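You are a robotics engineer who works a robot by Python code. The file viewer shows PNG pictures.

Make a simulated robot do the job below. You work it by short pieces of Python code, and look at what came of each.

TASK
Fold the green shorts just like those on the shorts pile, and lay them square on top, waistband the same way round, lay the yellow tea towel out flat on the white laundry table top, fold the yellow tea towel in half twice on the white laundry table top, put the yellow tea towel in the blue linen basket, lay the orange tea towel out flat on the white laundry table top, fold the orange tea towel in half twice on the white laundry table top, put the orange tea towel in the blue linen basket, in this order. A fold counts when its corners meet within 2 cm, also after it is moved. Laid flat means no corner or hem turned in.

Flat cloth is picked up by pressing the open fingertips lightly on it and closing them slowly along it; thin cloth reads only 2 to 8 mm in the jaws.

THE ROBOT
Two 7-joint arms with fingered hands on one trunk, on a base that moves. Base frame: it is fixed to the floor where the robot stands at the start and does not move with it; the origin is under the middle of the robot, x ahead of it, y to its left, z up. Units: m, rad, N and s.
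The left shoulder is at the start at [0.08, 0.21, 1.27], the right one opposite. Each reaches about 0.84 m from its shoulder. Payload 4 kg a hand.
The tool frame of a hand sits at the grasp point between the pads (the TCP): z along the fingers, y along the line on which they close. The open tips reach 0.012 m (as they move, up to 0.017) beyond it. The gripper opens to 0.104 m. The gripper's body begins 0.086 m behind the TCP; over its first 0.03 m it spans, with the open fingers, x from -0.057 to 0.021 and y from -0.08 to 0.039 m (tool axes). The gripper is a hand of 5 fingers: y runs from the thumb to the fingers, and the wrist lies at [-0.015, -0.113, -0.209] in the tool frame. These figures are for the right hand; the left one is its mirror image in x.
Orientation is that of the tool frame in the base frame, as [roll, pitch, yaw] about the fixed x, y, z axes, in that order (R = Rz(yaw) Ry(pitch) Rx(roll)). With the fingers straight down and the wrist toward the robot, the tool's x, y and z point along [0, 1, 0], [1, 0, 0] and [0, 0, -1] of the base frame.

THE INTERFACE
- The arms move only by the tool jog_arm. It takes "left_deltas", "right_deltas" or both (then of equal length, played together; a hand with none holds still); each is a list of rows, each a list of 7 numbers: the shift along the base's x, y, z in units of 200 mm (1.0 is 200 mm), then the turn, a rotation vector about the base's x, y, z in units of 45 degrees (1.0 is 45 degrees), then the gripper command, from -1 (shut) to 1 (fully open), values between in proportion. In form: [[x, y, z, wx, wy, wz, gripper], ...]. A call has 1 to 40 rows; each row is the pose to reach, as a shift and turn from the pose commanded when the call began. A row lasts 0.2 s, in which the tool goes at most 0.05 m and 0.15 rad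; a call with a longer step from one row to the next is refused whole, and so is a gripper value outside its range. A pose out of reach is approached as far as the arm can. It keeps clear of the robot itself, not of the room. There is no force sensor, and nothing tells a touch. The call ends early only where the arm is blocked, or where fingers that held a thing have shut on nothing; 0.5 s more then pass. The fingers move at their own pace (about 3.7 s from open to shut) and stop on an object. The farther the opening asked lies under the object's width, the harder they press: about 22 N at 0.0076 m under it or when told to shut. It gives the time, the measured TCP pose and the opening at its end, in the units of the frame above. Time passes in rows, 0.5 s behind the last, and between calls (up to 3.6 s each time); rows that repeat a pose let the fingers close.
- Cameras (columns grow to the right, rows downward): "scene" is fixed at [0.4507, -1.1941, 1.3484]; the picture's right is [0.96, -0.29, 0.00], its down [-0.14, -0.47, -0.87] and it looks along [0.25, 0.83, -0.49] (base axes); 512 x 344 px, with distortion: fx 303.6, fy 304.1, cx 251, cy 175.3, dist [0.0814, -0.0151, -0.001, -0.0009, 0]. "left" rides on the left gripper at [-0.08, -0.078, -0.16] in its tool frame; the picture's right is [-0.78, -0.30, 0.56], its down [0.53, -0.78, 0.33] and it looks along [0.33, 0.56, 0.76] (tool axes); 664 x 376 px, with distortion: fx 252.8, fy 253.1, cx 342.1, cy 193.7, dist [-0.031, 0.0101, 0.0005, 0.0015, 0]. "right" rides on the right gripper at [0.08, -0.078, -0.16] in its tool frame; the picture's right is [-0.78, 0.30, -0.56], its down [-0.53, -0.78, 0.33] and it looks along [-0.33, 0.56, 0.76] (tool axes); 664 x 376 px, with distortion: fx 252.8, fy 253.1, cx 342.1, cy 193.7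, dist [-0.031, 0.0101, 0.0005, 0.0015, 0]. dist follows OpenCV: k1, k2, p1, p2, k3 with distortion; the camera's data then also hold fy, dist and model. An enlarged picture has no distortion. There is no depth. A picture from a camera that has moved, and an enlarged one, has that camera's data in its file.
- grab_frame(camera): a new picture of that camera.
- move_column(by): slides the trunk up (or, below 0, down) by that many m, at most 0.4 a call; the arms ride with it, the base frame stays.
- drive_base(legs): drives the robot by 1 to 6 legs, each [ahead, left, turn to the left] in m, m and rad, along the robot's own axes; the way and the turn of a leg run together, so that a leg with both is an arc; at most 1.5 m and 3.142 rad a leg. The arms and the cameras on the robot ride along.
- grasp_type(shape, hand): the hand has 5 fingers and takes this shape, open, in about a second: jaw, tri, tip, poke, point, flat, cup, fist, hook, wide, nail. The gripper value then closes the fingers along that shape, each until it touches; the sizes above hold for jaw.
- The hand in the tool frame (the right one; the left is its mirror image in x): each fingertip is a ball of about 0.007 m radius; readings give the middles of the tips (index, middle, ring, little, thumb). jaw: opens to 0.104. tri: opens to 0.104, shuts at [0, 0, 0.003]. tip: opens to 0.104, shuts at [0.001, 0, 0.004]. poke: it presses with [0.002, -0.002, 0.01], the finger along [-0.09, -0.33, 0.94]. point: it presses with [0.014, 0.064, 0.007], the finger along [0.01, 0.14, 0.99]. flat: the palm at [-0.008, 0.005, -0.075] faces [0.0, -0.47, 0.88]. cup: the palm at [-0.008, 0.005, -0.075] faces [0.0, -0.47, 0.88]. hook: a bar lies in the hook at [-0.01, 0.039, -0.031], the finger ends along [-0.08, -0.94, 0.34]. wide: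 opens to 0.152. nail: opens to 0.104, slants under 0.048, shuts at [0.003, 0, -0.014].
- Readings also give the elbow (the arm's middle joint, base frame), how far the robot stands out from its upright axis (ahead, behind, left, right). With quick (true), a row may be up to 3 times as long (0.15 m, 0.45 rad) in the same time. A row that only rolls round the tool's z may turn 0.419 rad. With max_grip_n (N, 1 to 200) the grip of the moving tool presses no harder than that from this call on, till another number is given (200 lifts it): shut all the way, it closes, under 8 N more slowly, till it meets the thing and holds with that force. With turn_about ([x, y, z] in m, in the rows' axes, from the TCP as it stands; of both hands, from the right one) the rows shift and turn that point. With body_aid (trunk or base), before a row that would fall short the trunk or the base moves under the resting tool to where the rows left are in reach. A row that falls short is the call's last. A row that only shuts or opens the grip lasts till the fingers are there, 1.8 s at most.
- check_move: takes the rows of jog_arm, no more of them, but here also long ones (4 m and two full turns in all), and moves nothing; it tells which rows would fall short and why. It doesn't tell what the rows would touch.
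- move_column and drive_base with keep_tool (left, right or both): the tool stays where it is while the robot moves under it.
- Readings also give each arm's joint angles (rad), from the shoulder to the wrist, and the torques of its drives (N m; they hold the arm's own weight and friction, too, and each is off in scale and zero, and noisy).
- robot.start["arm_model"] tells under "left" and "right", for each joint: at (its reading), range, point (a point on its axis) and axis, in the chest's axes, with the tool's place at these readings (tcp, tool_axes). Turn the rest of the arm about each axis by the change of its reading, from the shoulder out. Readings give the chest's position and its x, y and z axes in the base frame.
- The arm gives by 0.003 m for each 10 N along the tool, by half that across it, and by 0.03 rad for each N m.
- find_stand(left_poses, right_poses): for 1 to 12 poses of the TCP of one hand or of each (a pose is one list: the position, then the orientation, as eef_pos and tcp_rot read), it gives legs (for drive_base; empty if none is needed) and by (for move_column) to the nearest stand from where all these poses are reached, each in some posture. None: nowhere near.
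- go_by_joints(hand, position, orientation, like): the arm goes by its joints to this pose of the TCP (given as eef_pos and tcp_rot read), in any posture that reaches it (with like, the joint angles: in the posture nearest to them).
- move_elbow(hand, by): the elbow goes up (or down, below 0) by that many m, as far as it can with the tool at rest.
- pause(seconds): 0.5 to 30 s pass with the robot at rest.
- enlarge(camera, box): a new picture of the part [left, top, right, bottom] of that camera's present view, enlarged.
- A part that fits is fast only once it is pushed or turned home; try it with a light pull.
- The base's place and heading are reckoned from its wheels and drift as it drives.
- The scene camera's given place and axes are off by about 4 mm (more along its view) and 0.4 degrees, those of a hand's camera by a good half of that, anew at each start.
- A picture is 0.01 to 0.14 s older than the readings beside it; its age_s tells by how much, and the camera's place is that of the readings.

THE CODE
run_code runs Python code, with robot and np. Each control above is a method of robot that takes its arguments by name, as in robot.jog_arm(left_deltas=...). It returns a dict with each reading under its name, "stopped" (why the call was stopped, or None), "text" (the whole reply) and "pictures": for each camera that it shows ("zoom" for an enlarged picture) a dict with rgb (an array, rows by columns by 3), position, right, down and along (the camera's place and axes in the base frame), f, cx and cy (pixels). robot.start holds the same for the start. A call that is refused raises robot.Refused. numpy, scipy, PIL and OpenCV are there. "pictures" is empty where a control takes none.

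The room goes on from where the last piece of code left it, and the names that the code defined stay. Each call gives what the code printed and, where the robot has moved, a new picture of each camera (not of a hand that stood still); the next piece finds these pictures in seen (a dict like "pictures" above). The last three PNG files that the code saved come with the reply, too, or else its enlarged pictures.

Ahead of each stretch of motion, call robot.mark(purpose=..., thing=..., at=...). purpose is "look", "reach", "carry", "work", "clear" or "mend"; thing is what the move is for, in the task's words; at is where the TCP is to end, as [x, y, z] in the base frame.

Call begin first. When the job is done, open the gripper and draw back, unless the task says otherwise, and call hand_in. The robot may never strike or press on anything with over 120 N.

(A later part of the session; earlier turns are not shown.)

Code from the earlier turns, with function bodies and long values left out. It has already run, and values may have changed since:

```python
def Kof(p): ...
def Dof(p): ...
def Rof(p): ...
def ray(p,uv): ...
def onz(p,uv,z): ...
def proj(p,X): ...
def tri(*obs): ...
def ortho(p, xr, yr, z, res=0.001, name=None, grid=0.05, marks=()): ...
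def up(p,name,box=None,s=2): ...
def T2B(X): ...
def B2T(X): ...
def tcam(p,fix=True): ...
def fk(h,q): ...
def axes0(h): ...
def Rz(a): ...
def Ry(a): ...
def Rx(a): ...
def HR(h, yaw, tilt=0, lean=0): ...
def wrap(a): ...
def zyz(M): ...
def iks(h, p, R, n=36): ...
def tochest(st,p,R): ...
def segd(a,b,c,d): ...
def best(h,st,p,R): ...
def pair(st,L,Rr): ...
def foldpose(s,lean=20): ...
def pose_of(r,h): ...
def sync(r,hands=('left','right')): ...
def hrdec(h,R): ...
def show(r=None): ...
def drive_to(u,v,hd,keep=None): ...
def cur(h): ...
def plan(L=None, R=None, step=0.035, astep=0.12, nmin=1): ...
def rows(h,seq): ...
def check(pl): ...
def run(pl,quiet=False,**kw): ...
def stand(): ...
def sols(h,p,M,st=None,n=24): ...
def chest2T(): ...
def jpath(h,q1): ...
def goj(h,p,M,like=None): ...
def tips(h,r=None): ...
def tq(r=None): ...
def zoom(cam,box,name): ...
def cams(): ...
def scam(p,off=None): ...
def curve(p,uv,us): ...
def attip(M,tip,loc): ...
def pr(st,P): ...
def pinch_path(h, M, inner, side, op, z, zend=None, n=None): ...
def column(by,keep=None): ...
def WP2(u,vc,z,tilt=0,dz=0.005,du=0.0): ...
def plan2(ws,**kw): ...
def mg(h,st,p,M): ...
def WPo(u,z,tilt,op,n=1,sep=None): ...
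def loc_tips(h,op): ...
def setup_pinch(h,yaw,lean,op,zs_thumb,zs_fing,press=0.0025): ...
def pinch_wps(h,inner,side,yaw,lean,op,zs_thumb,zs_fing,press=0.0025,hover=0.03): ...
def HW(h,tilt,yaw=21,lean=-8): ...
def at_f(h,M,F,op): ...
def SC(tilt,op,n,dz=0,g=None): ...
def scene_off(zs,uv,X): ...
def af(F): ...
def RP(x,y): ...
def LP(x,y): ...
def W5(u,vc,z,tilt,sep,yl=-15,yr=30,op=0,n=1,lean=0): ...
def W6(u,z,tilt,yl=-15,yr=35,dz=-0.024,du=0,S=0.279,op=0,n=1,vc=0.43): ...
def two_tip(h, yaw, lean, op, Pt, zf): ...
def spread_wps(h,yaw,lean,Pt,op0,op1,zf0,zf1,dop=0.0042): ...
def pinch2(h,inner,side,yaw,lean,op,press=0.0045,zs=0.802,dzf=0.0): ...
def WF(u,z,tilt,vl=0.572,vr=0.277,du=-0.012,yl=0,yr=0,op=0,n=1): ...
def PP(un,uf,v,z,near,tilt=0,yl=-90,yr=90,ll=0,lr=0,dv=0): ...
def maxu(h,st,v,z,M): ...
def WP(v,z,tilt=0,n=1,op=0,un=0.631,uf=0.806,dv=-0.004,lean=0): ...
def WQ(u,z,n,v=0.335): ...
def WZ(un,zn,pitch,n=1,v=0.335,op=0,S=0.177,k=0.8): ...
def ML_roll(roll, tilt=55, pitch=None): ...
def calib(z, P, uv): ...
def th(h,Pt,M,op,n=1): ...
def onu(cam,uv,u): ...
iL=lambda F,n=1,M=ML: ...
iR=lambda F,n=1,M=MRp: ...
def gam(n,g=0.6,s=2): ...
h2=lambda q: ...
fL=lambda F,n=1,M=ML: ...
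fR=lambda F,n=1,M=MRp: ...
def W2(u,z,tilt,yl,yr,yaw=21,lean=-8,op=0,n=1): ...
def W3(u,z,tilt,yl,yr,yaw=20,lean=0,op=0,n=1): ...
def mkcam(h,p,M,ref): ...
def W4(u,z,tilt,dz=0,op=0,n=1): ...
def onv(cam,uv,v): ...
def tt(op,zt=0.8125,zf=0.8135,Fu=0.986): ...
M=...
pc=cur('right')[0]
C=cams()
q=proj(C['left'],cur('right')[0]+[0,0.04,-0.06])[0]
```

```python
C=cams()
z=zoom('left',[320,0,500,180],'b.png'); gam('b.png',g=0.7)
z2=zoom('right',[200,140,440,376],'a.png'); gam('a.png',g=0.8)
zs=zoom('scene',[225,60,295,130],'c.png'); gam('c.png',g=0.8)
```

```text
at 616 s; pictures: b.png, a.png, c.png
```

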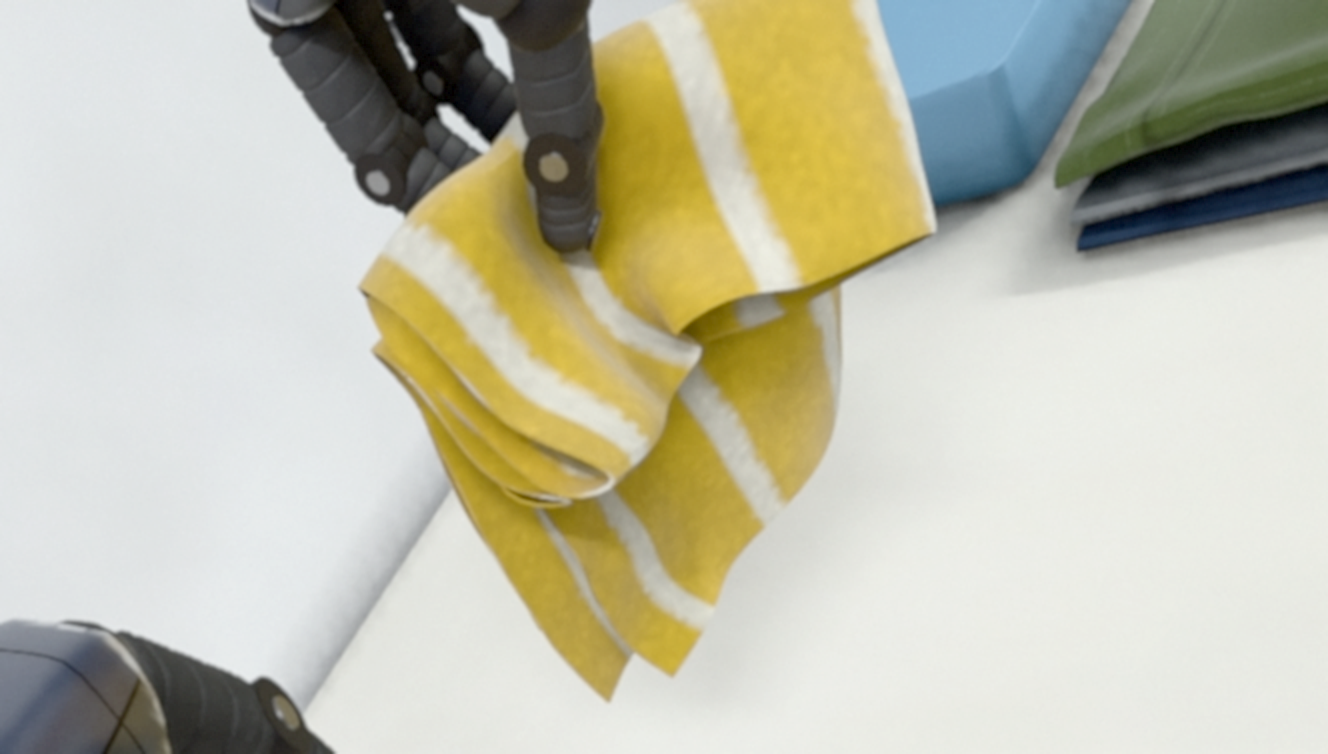

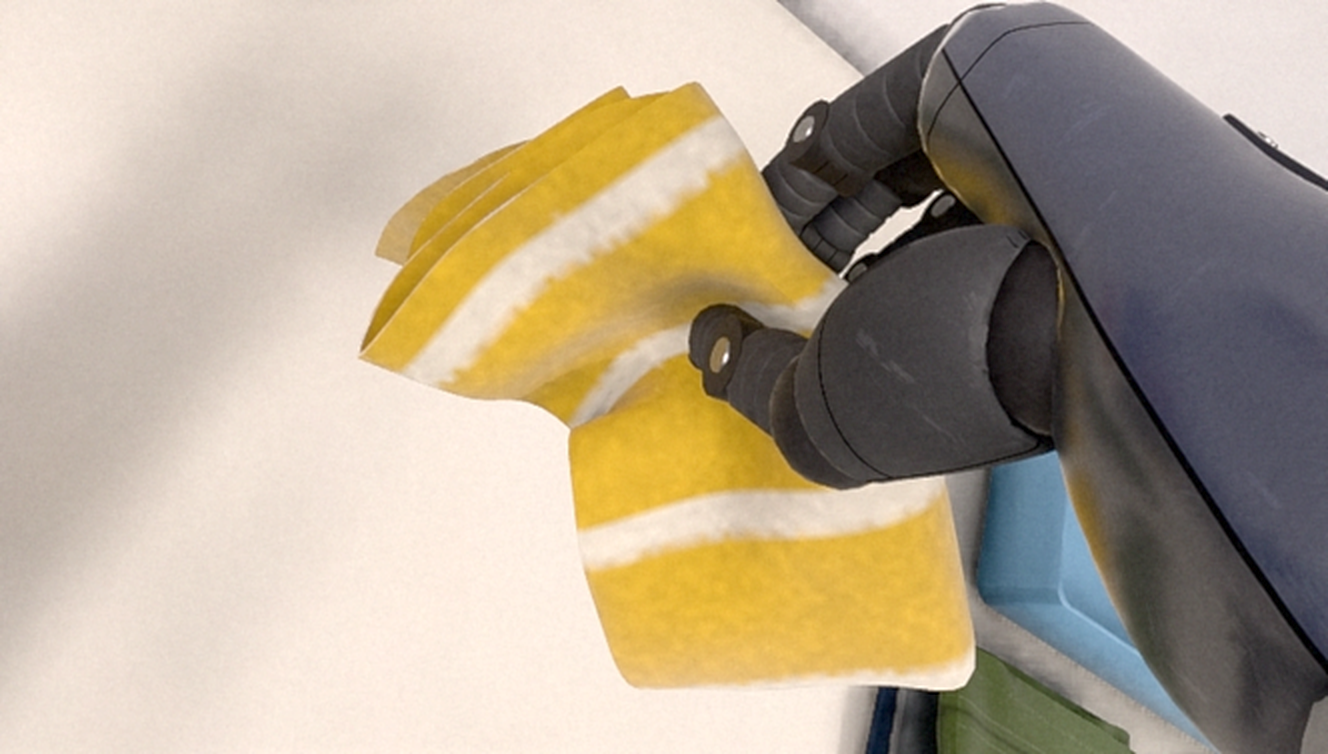

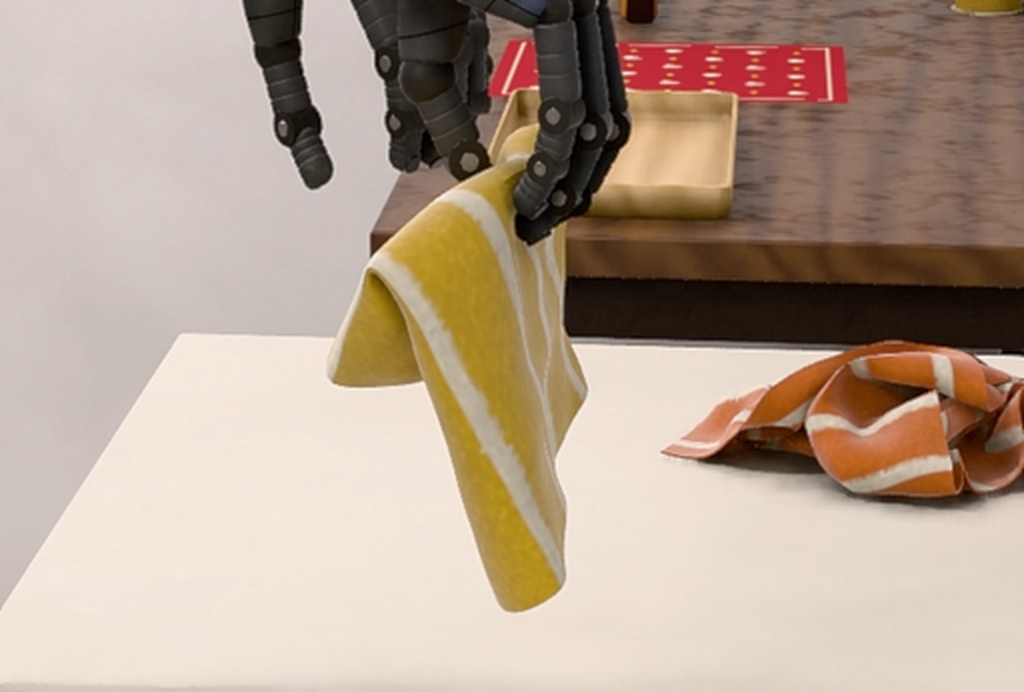

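```python
uu=0.625
MR=lambda t:HR('right',90,t,0)
ML=HR('left',-60,5,0)
R=[((0.70,0.36,1.03),HR('right',50,0,0),0),((uu,0.43,0.965),MR(0),0),((uu,0.405,0.928),MR(0),0,2),((uu,0.35,0.888),MR(-4),0,3),((uu,0.29,0.868),MR(-8),0,3)]
L=[((0.62,0.59,1.0),HR('left',-55,10,0),0.05),((0.56,0.60,0.92),ML,0.04),(None,None,None),(None,None,None),((0.56,0.57,0.90),ML,0.04)]
pl=plan(L=L,R=R)
r=check(pl)
if 'every row' in r['text']:
    run(pl)
    C=cams()
    q=proj(C['left'],[0.62,0.34,0.82])[0]; print(q)
    z=zoom('left',[int(q[0])-110,max(0,int(q[1])-80),int(q[0])+110,int(q[1])+80],'b.png'); gam('b.png',g=0.7)
    z2=zoom('right',[160,100,460,376],'a.png'); gam('a.png',g=0.8)
    zs=zoom('scene',[170,100,270,170],'c.png'); gam('c.png',g=0.8)
```

```text
22 rows: every row is in reach
left fingertips at the last pose, as now bent (base frame): [[0.733, 0.28, 0.899], [0.75, 0.282, 0.899], [0.767, 0.284, 0.903], [0.782, 0.285, 0.915], [0.731, 0.345, 0.895]]
right fingertips at the last pose, as now bent (base frame): [[0.688, 0.042, 0.863], [0.702, 0.036, 0.864], [0.717, 0.027, 0.867], [0.732, 0.023, 0.88], [0.685, 0.025, 0.869]]
t 621.0 stopped None base [0.1564 0.3718] -0.25 chest z 1.2692
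left T [0.5595 0.5703 0.9005] err mm [-0.5  0.3  0.5] rot err 0.1 open 0.04 q [-0.045, 0.147, 0.487, 1.822, 0.686, -1.808, -1.267] elbow [0.262  0.5696 0.97  ]
right T [0.6237 0.2918 0.8683] err mm [-1.3  1.8  0.3] rot err 0.2 open 0.0085 q [0.464, 0.637, -0.934, 1.365, 0.956, -1.513, -1.082] elbow [0.378 0.07  1.021]
[371.1228 100.3284]
at 621 s; pictures: scene, right, left, b.png, a.png, c.png
```

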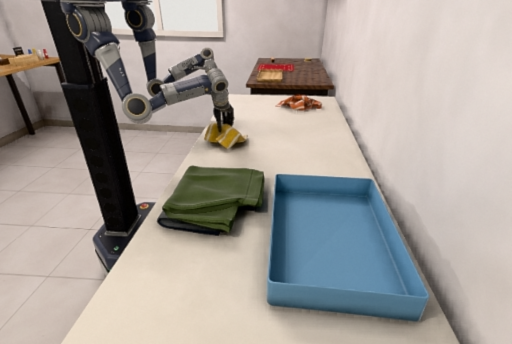

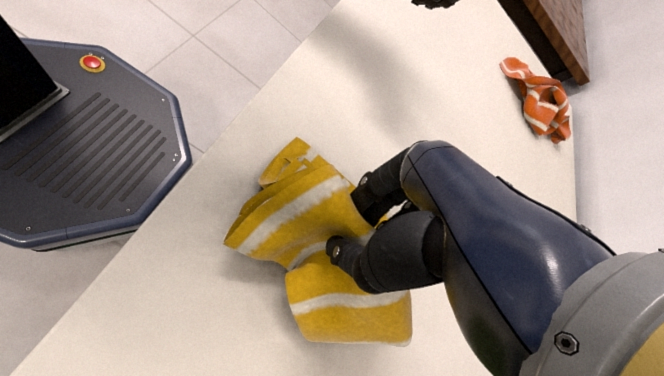

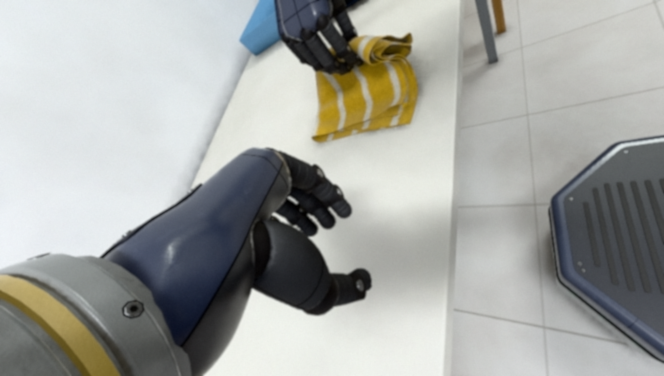

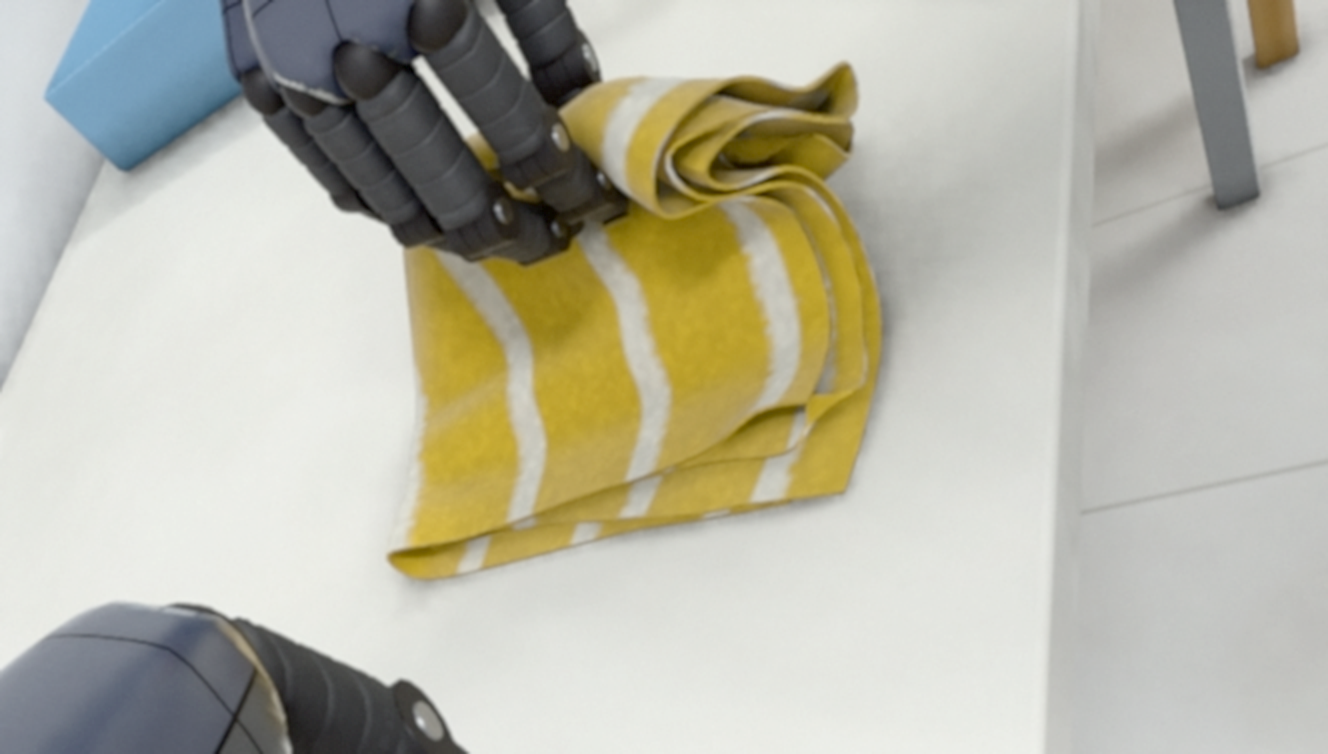

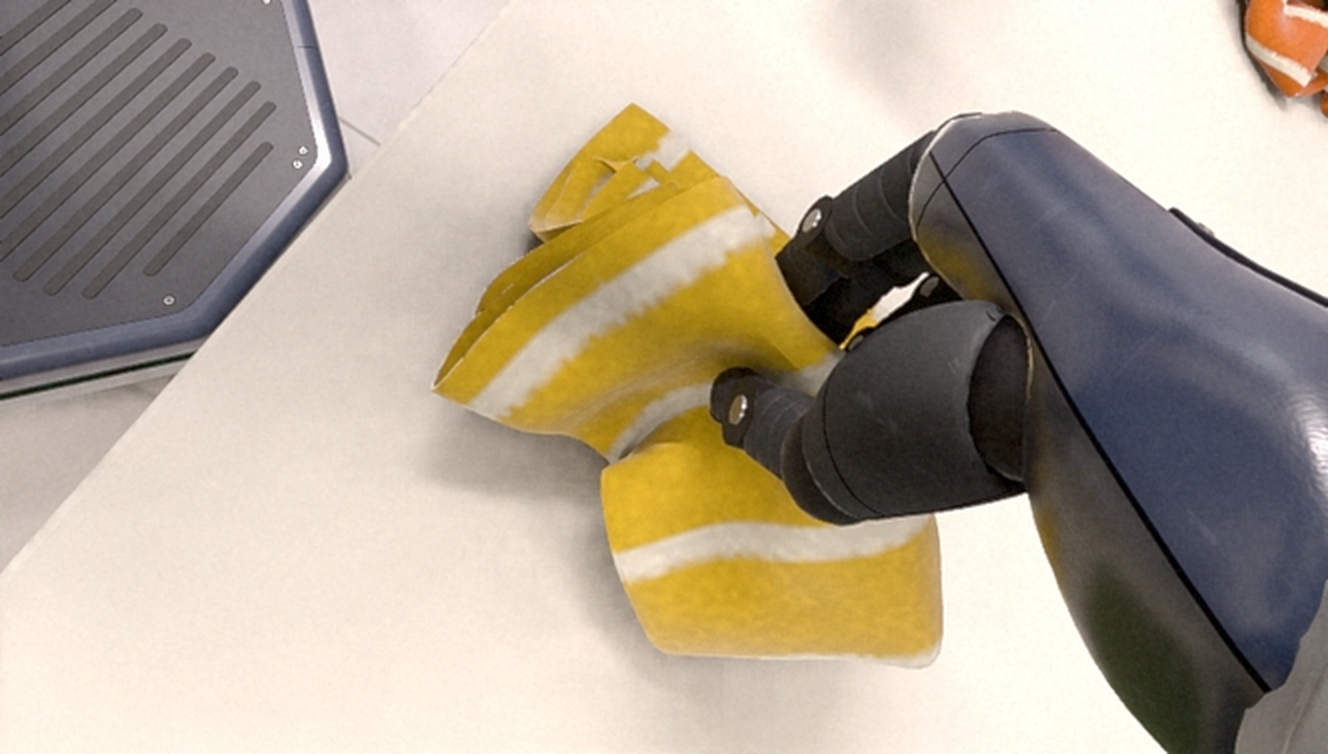

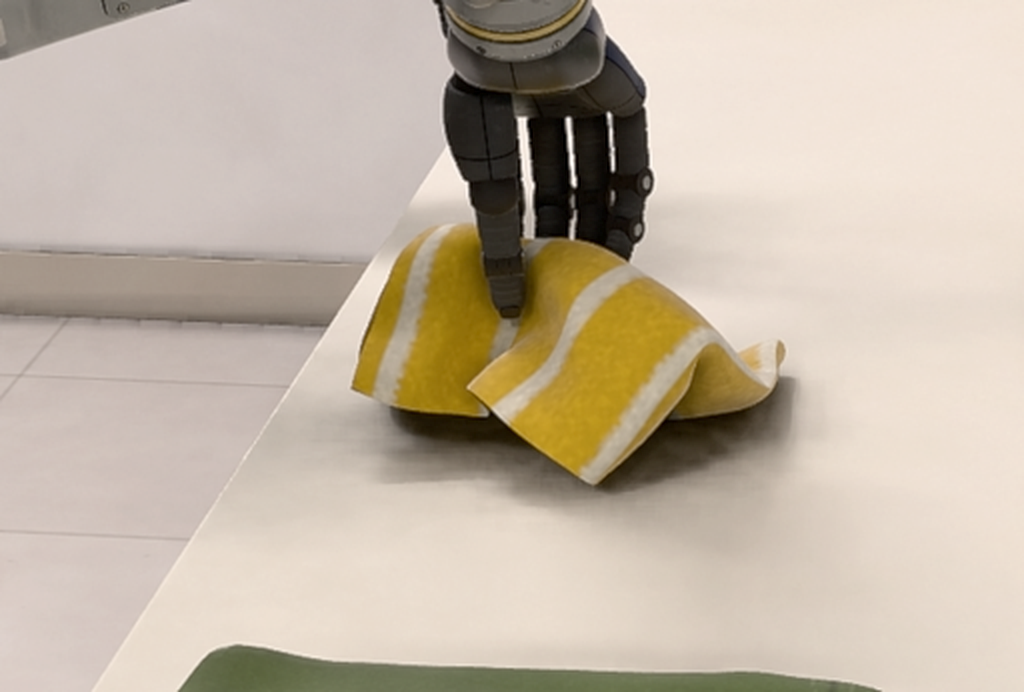

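```python
def t9(op,Fv,zt,zf,u=0.625):
    return two_tip('right',90,0,op,np.array([u,Fv-(op+0.015),zt]),zf)
p1,M1=t9(0.009,0.302,0.838,0.836); p2,M2=t9(0.009,0.300,0.8085,0.8085)
run(plan(R=[(p1,M1,0,3),(p2,M2,0,3)]))
z=zoom('left',[280,10,480,160],'b.png'); gam('b.png',g=0.7)
zs=zoom('scene',[180,110,270,170],'c.png'); gam('c.png',g=0.8)
z2=zoom('right',[160,100,460,376],'a.png'); gam('a.png',g=0.8)
```

```text
t 622.7 stopped None base [0.1564 0.3718] -0.25 chest z 1.2693
left T [0.559  0.5703 0.9005] err mm [-1.   0.3  0.5] rot err 0.1 open 0.04 q [-0.045, 0.147, 0.487, 1.82, 0.686, -1.806, -1.267] elbow [0.262  0.5696 0.97  ]
right T [0.6248 0.2893 0.8148] err mm [-0.2  1.5  3.2] rot err 0.4 open 0.0085 q [0.52, 0.532, -0.871, 1.19, 1.086, -1.381, -1.377] elbow [0.3493 0.0765 1.004 ]
at 623 s; pictures: scene, right, b.png, c.png, a.png
```

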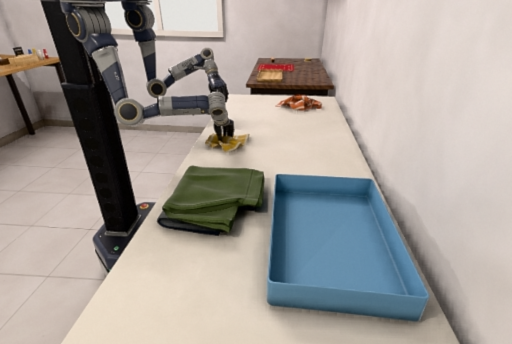

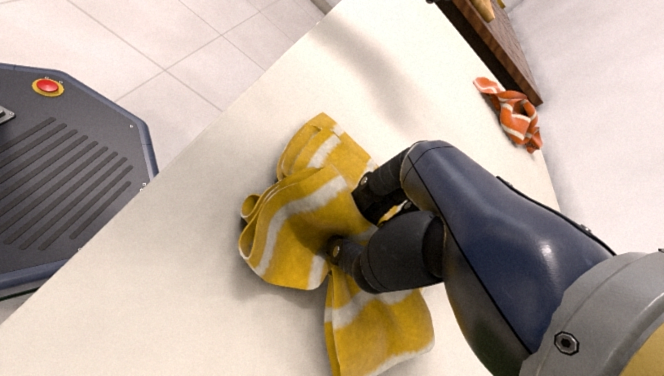

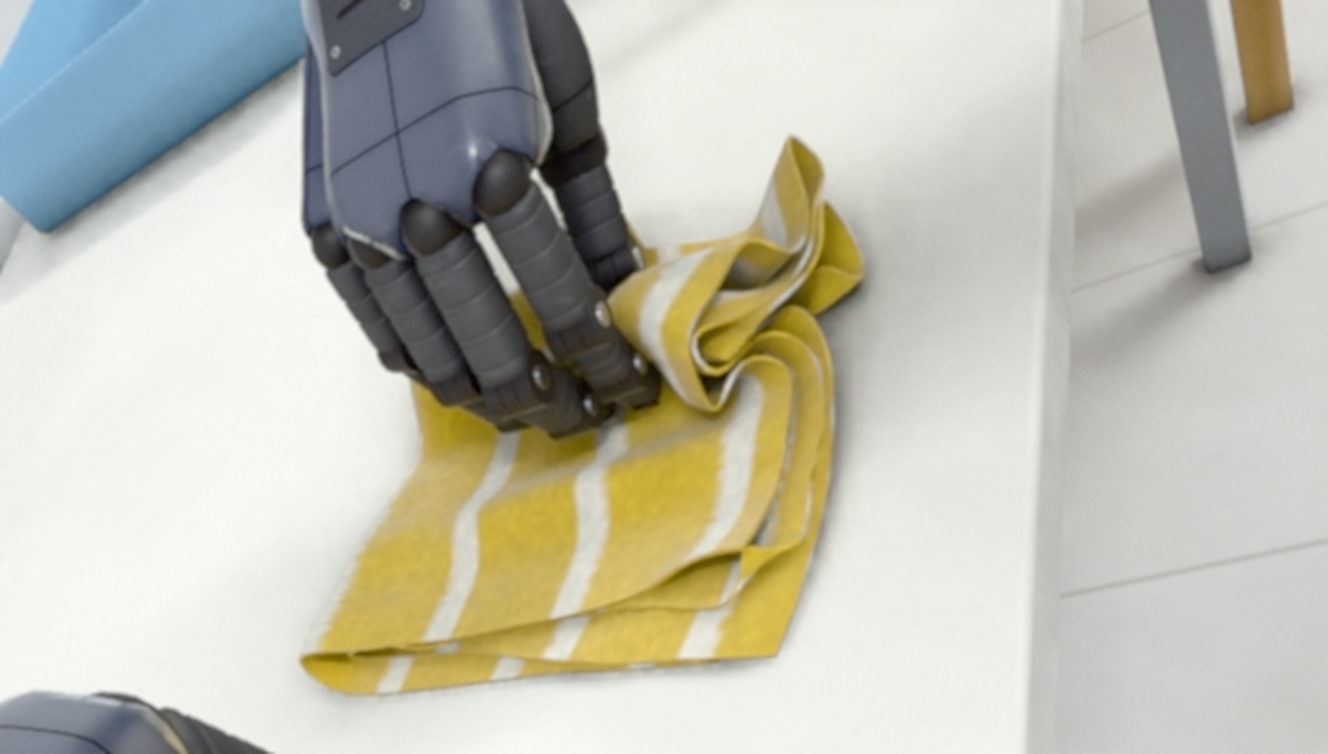

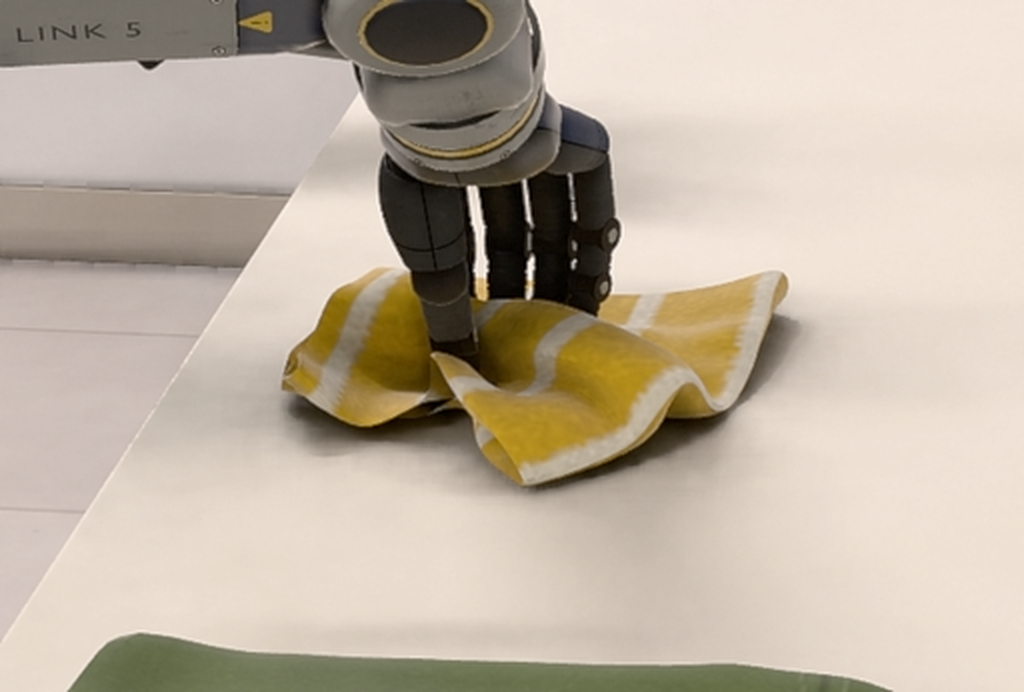

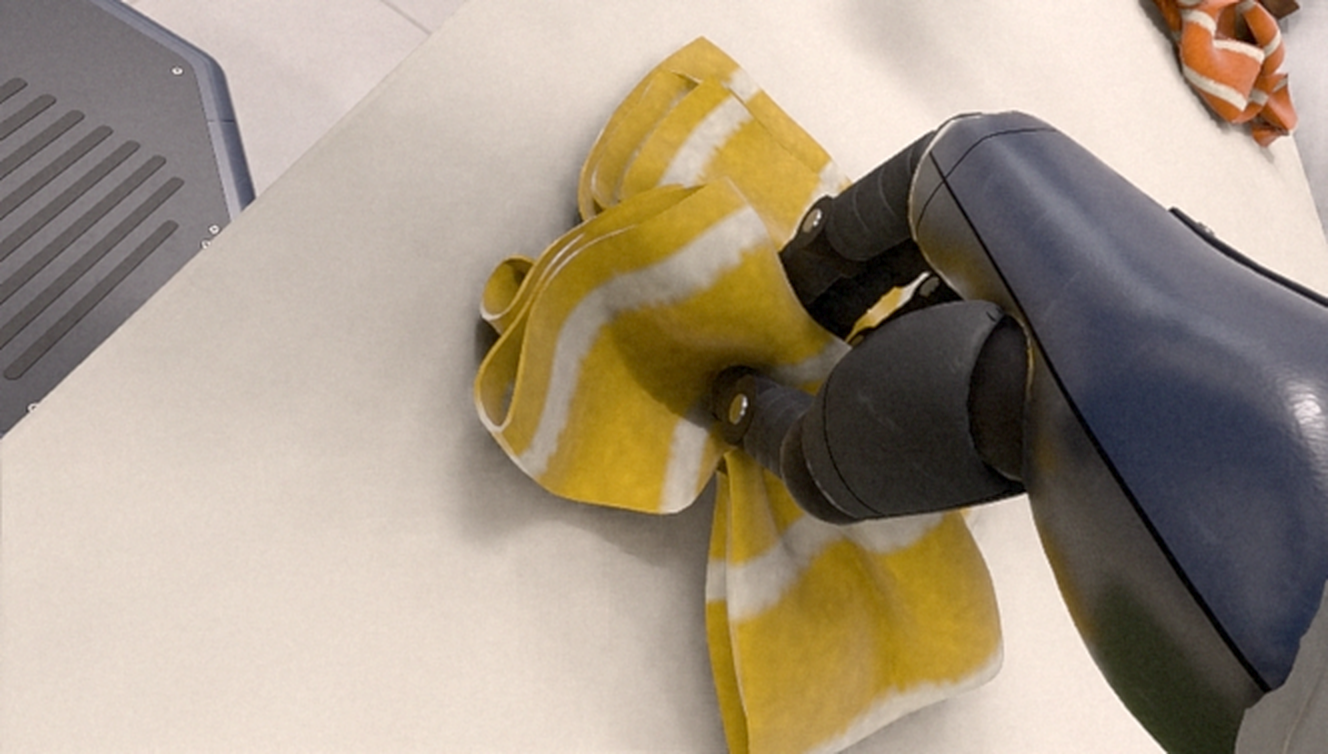

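```python
R=[]
ops=np.arange(0.013,0.0821,0.0043)
for i,op in enumerate(ops):
    p,M=t9(op,0.300-0.008*i/len(ops),0.8078,0.8078); R.append((p,M,op,1))
R.append((p,M,op,1))
run(plan(R=R))
z=zoom('left',[280,10,480,160],'b.png'); gam('b.png',g=0.7)
zs=zoom('scene',[180,110,270,170],'c.png'); gam('c.png',g=0.8)
z2=zoom('right',[160,80,500,376],'a.png'); gam('a.png',g=0.8)
```

```text
t 626.9 stopped None base [0.1564 0.3718] -0.25 chest z 1.2696
left T [0.5593 0.5704 0.9005] err mm [-0.7  0.4  0.5] rot err 0.1 open 0.04 q [-0.045, 0.147, 0.487, 1.82, 0.686, -1.806, -1.267] elbow [0.262  0.5696 0.97  ]
right T [0.6243 0.246  0.8139] err mm [-0.7  2.   2.9] rot err 0.2 open 0.0837 q [0.614, 0.55, -0.895, 1.194, 1.072, -1.443, -1.428] elbow [0.3452 0.0629 1.007 ]
at 627 s; pictures: scene, right, b.png, c.png, a.png
```

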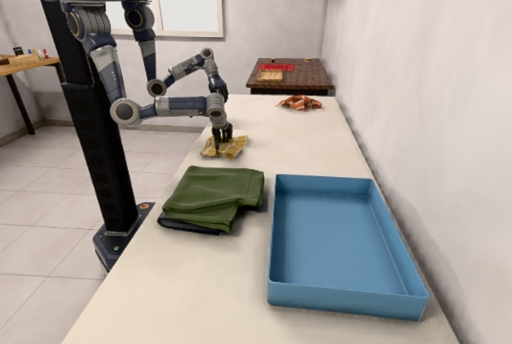

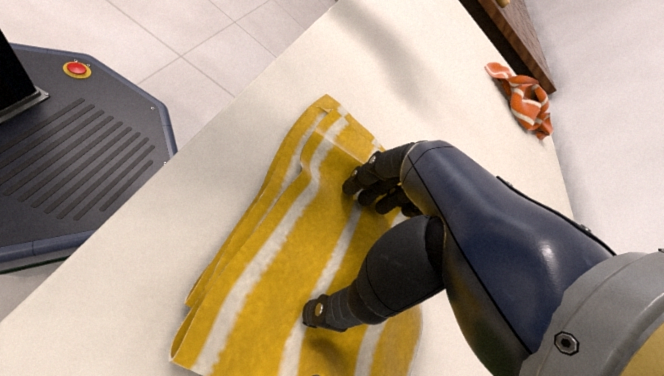

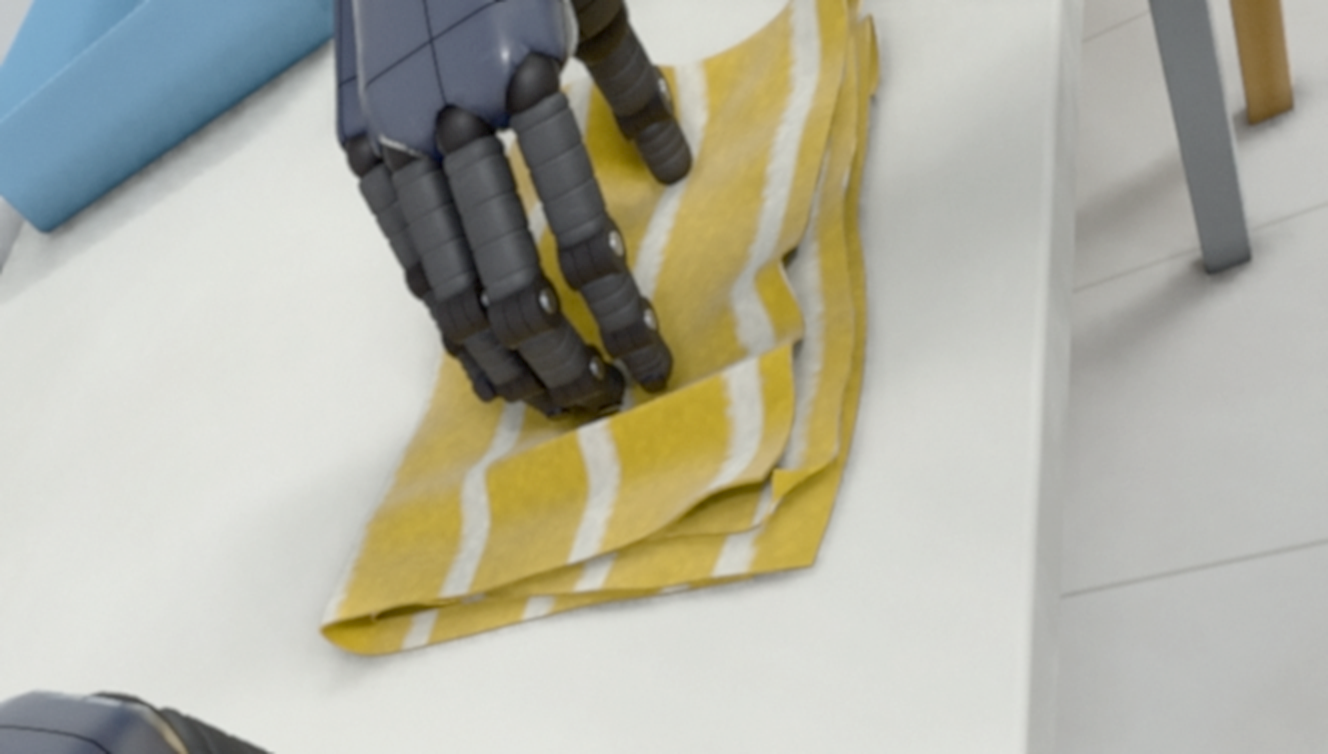

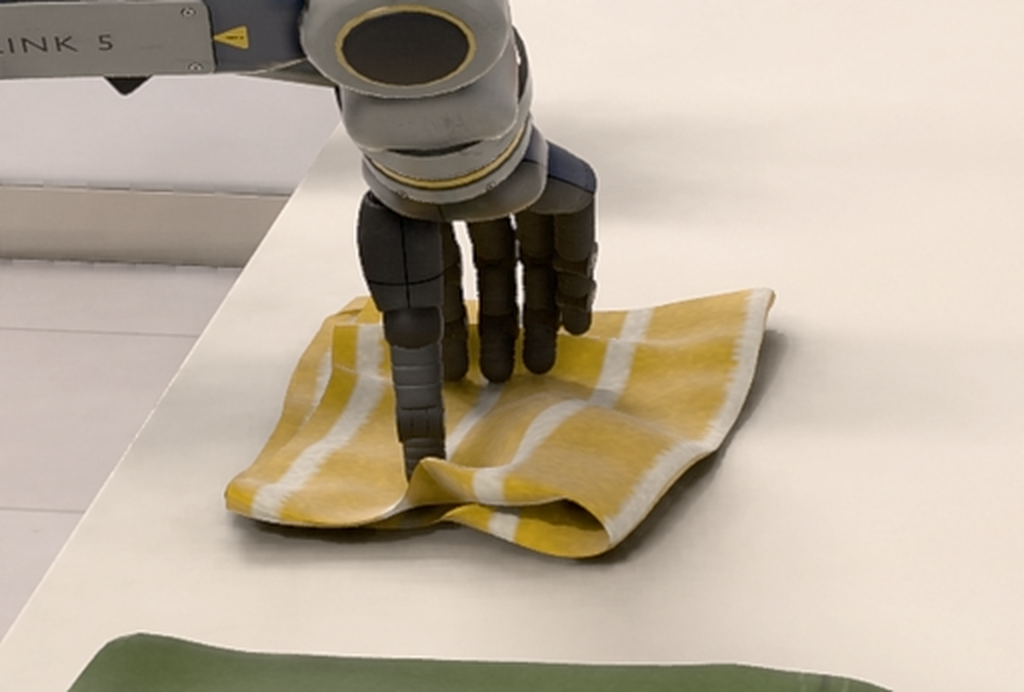

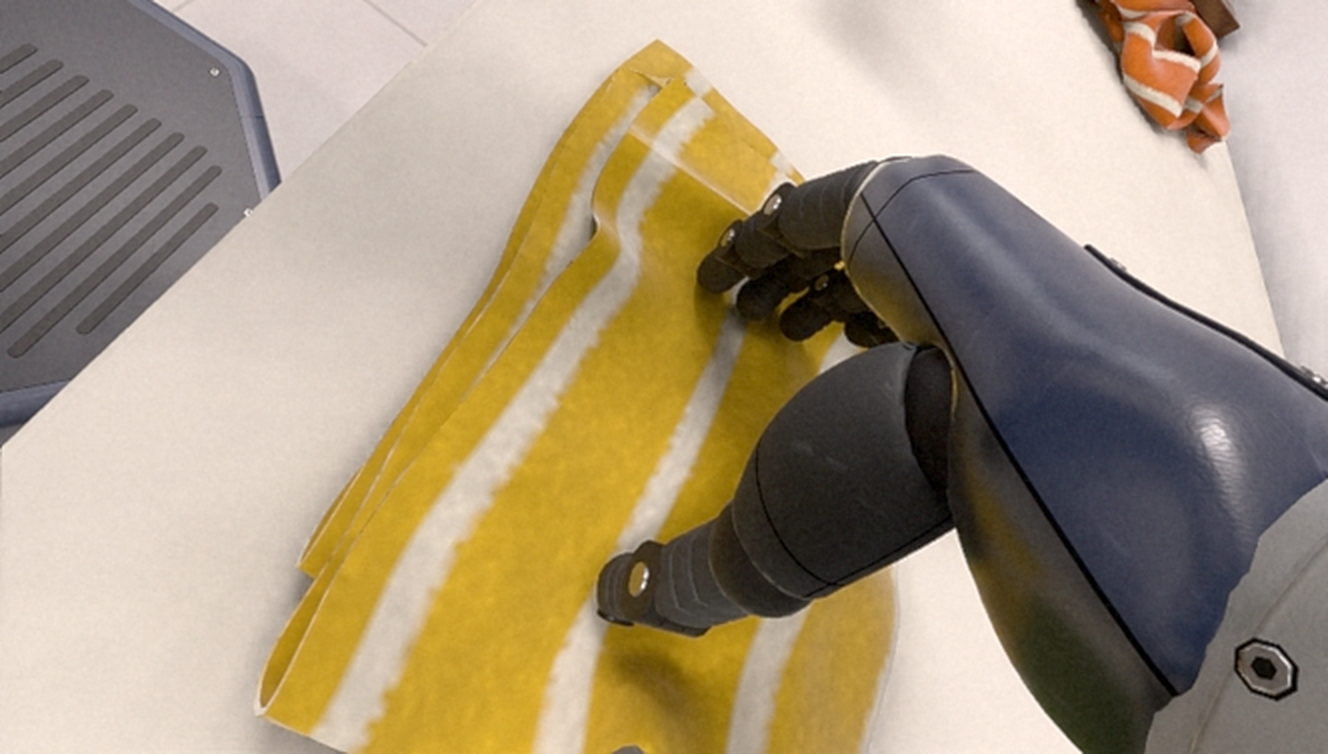

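```python
C=cams()
z=zoom('left',[375,85,435,135],'b.png'); gam('b.png',g=0.7)
z2=zoom('right',[295,85,365,140],'a.png'); gam('a.png',g=0.8)
ortho(C['right'],(0.50,0.78),(0.12,0.44),0.808,res=0.0004,name='c.png',grid=0.02)
```

```text
at 627 s; pictures: b.png, a.png, c.png
```

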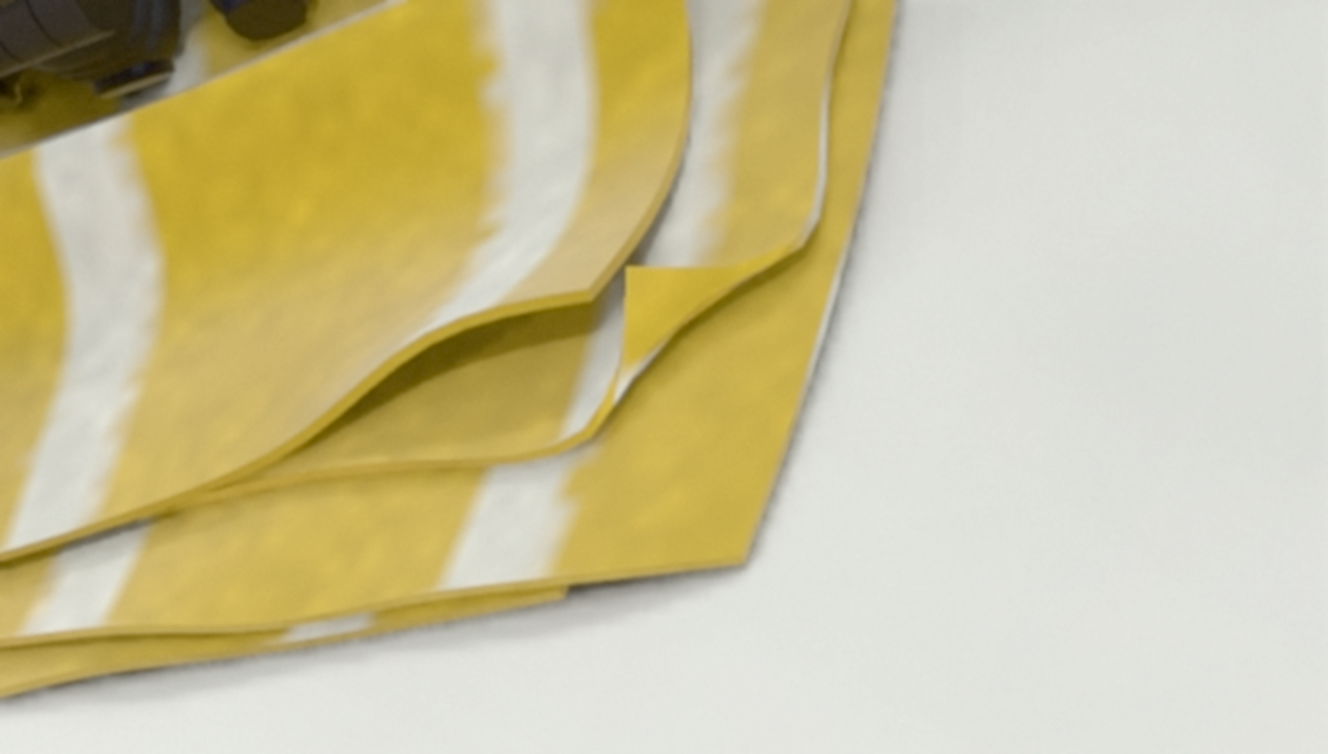

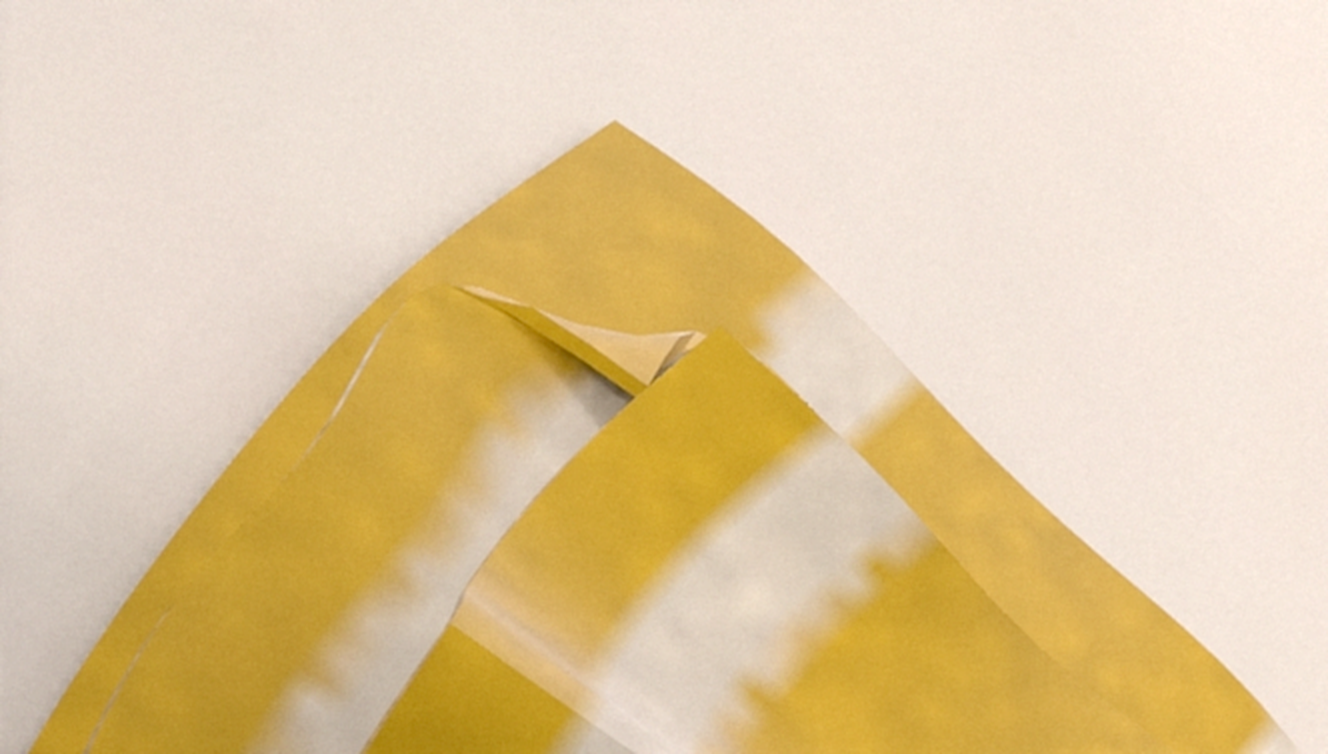

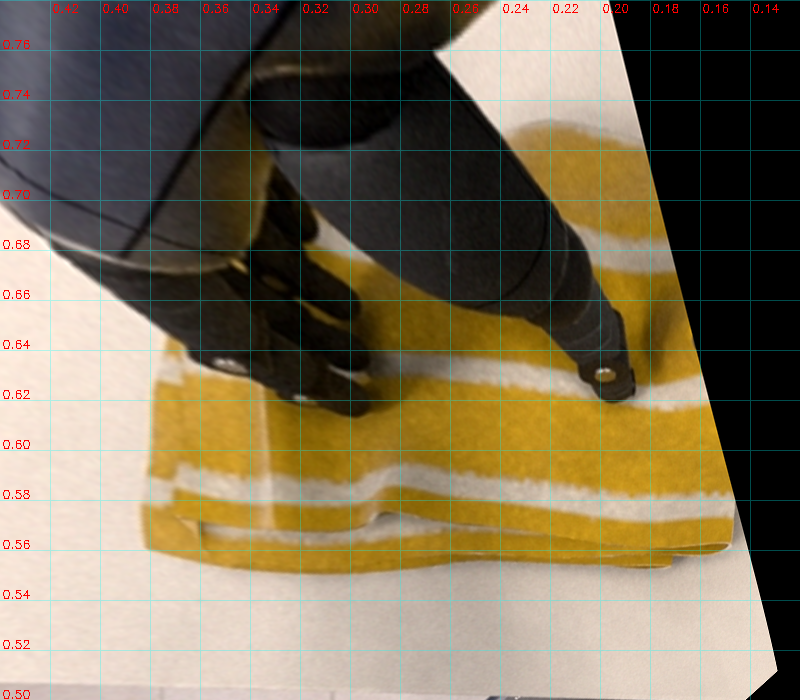

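```python
A_,e=tri((z2,h2((615,121))),(z,h2((747,563)))); print('A',A_,e)
D_,e=tri((z2,h2((648,388))),(z,h2((627,267)))); print('Dtip',D_,e)
C_,e=tri((z2,h2((715,326))),(z,h2((594,292)))); print('C',C_,e)
k1,e=tri((z2,h2((445,286))),(z,h2((802,246)))); print('crease side',k1,e)
print('crease hem',onz(z,h2((590,435)),k1[2]))
print('B',onz(z,h2((566,594)),A_[2]-0.003))
print(tips('right').round(4))
```

```text
A [0.5616 0.387  0.8041] [0.0, 0.0]
Dtip [0.5721 0.3562 0.8121] [0.0001, 0.0001]
C [0.5734 0.3615 0.8156] [0.0, 0.0]
crease side [0.5573 0.356  0.8079] [0.0002, 0.0002]
crease hem [0.5764 0.3706 0.8079]
B [0.5806 0.3821 0.8011]
[[0.6185 0.2943 0.8108]
 [0.6352 0.2942 0.8099]
 [0.6521 0.2947 0.8146]
 [0.6679 0.2948 0.8294]
 [0.6252 0.1947 0.8099]]
at 627 s; pictures: none, as the robot has not moved
```

```python
def at_i(h,M,F,op): return np.array(F)-M@loc_tips(h,op)[0]
MI=HR('left',-50,-12,25); oi=0.04
pr0=cur('right')
pa,Ma=t9(0.07,0.275,0.83,0.83,u=0.605); pb,Mb=t9(0.052,0.252,0.822,0.822,u=0.587); pc_,Mc=t9(0.05,0.250,0.8085,0.8085,u=0.585)
R=[(pr0[0]+[0,0,0.02],pr0[1],0.08,2),(pa,Ma,0.066,2),(pb,Mb,0.05,3),(pc_,Mc,0.05,2),(None,None,None)]
L=[((0.555,0.50,0.89),HR('left',-57,0,8),oi),((0.555,0.42,0.87),HR('left',-53,-6,18),oi),(at_i('left',MI,(0.567,0.338,0.84),oi),MI,oi),(at_i('left',MI,(0.567,0.335,0.822),oi),MI,oi),(at_i('left',MI,(0.567,0.335,0.8115),oi),MI,oi,2)]
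pl=plan(L=L,R=R)
r=check(pl)
if 'every row' in r['text']:
    robot.mark(purpose='mend',thing='yellow tea towel',at=T2B(pl['left'][-1][0]).tolist())
    run(pl)
    print(tips('left').round(4))
    C=cams()
    def zat(c,P,w,name,g=0.7):
        q=proj(C[c],P)[0]; W,H=(512,344) if c=='scene' else (664,376); hh=w*H/W
        x0=int(np.clip(q[0]-w/2,0,W-w)); y0=int(np.clip(q[1]-hh/2,0,H-hh-1))
        zz=zoom(c,[x0,y0,x0+int(w),y0+int(hh)],name); gam(name,g=g); return zz
    z=zat('left',[0.568,0.36,0.81],110,'b.png'); z2=zat('right',[0.568,0.36,0.81],90,'a.png',0.8)
```

```text
13 rows: every row is in reach
left fingertips at the last pose, as now bent (base frame): [[0.651, 0.094, 0.812], [0.667, 0.097, 0.819], [0.681, 0.098, 0.829], [0.69, 0.095, 0.846], [0.64, 0.147, 0.827]]
right fingertips at the last pose, as now bent (base frame): [[0.636, 0.025, 0.809], [0.652, 0.018, 0.809], [0.668, 0.012, 0.813], [0.682, 0.007, 0.828], [0.604, -0.069, 0.808]]
t 630.0 stopped None base [0.1564 0.3719] -0.25 chest z 1.2696
left T [0.5533 0.3576 0.824 ] err mm [-0.1  0.5  0.8] rot err 0.3 open 0.04 q [-0.66, 0.103, -0.141, 1.637, -0.316, -1.246, -0.23] elbow [0.2463 0.5761 0.969 ]
right T [0.5841 0.2188 0.815 ] err mm [-0.9  1.3  3.4] rot err 0.3 open 0.0499 q [0.794, 0.417, -0.913, 1.354, 0.986, -1.555, -1.48] elbow [0.3009 0.0705 0.991 ]
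[[0.5669 0.3358 0.8127]
 [0.5801 0.3444 0.8194]
 [0.5922 0.3509 0.8298]
 [0.6021 0.3518 0.8466]
 [0.5358 0.3808 0.827 ]]
at 630 s; pictures: scene, right, left, b.png, a.png
```

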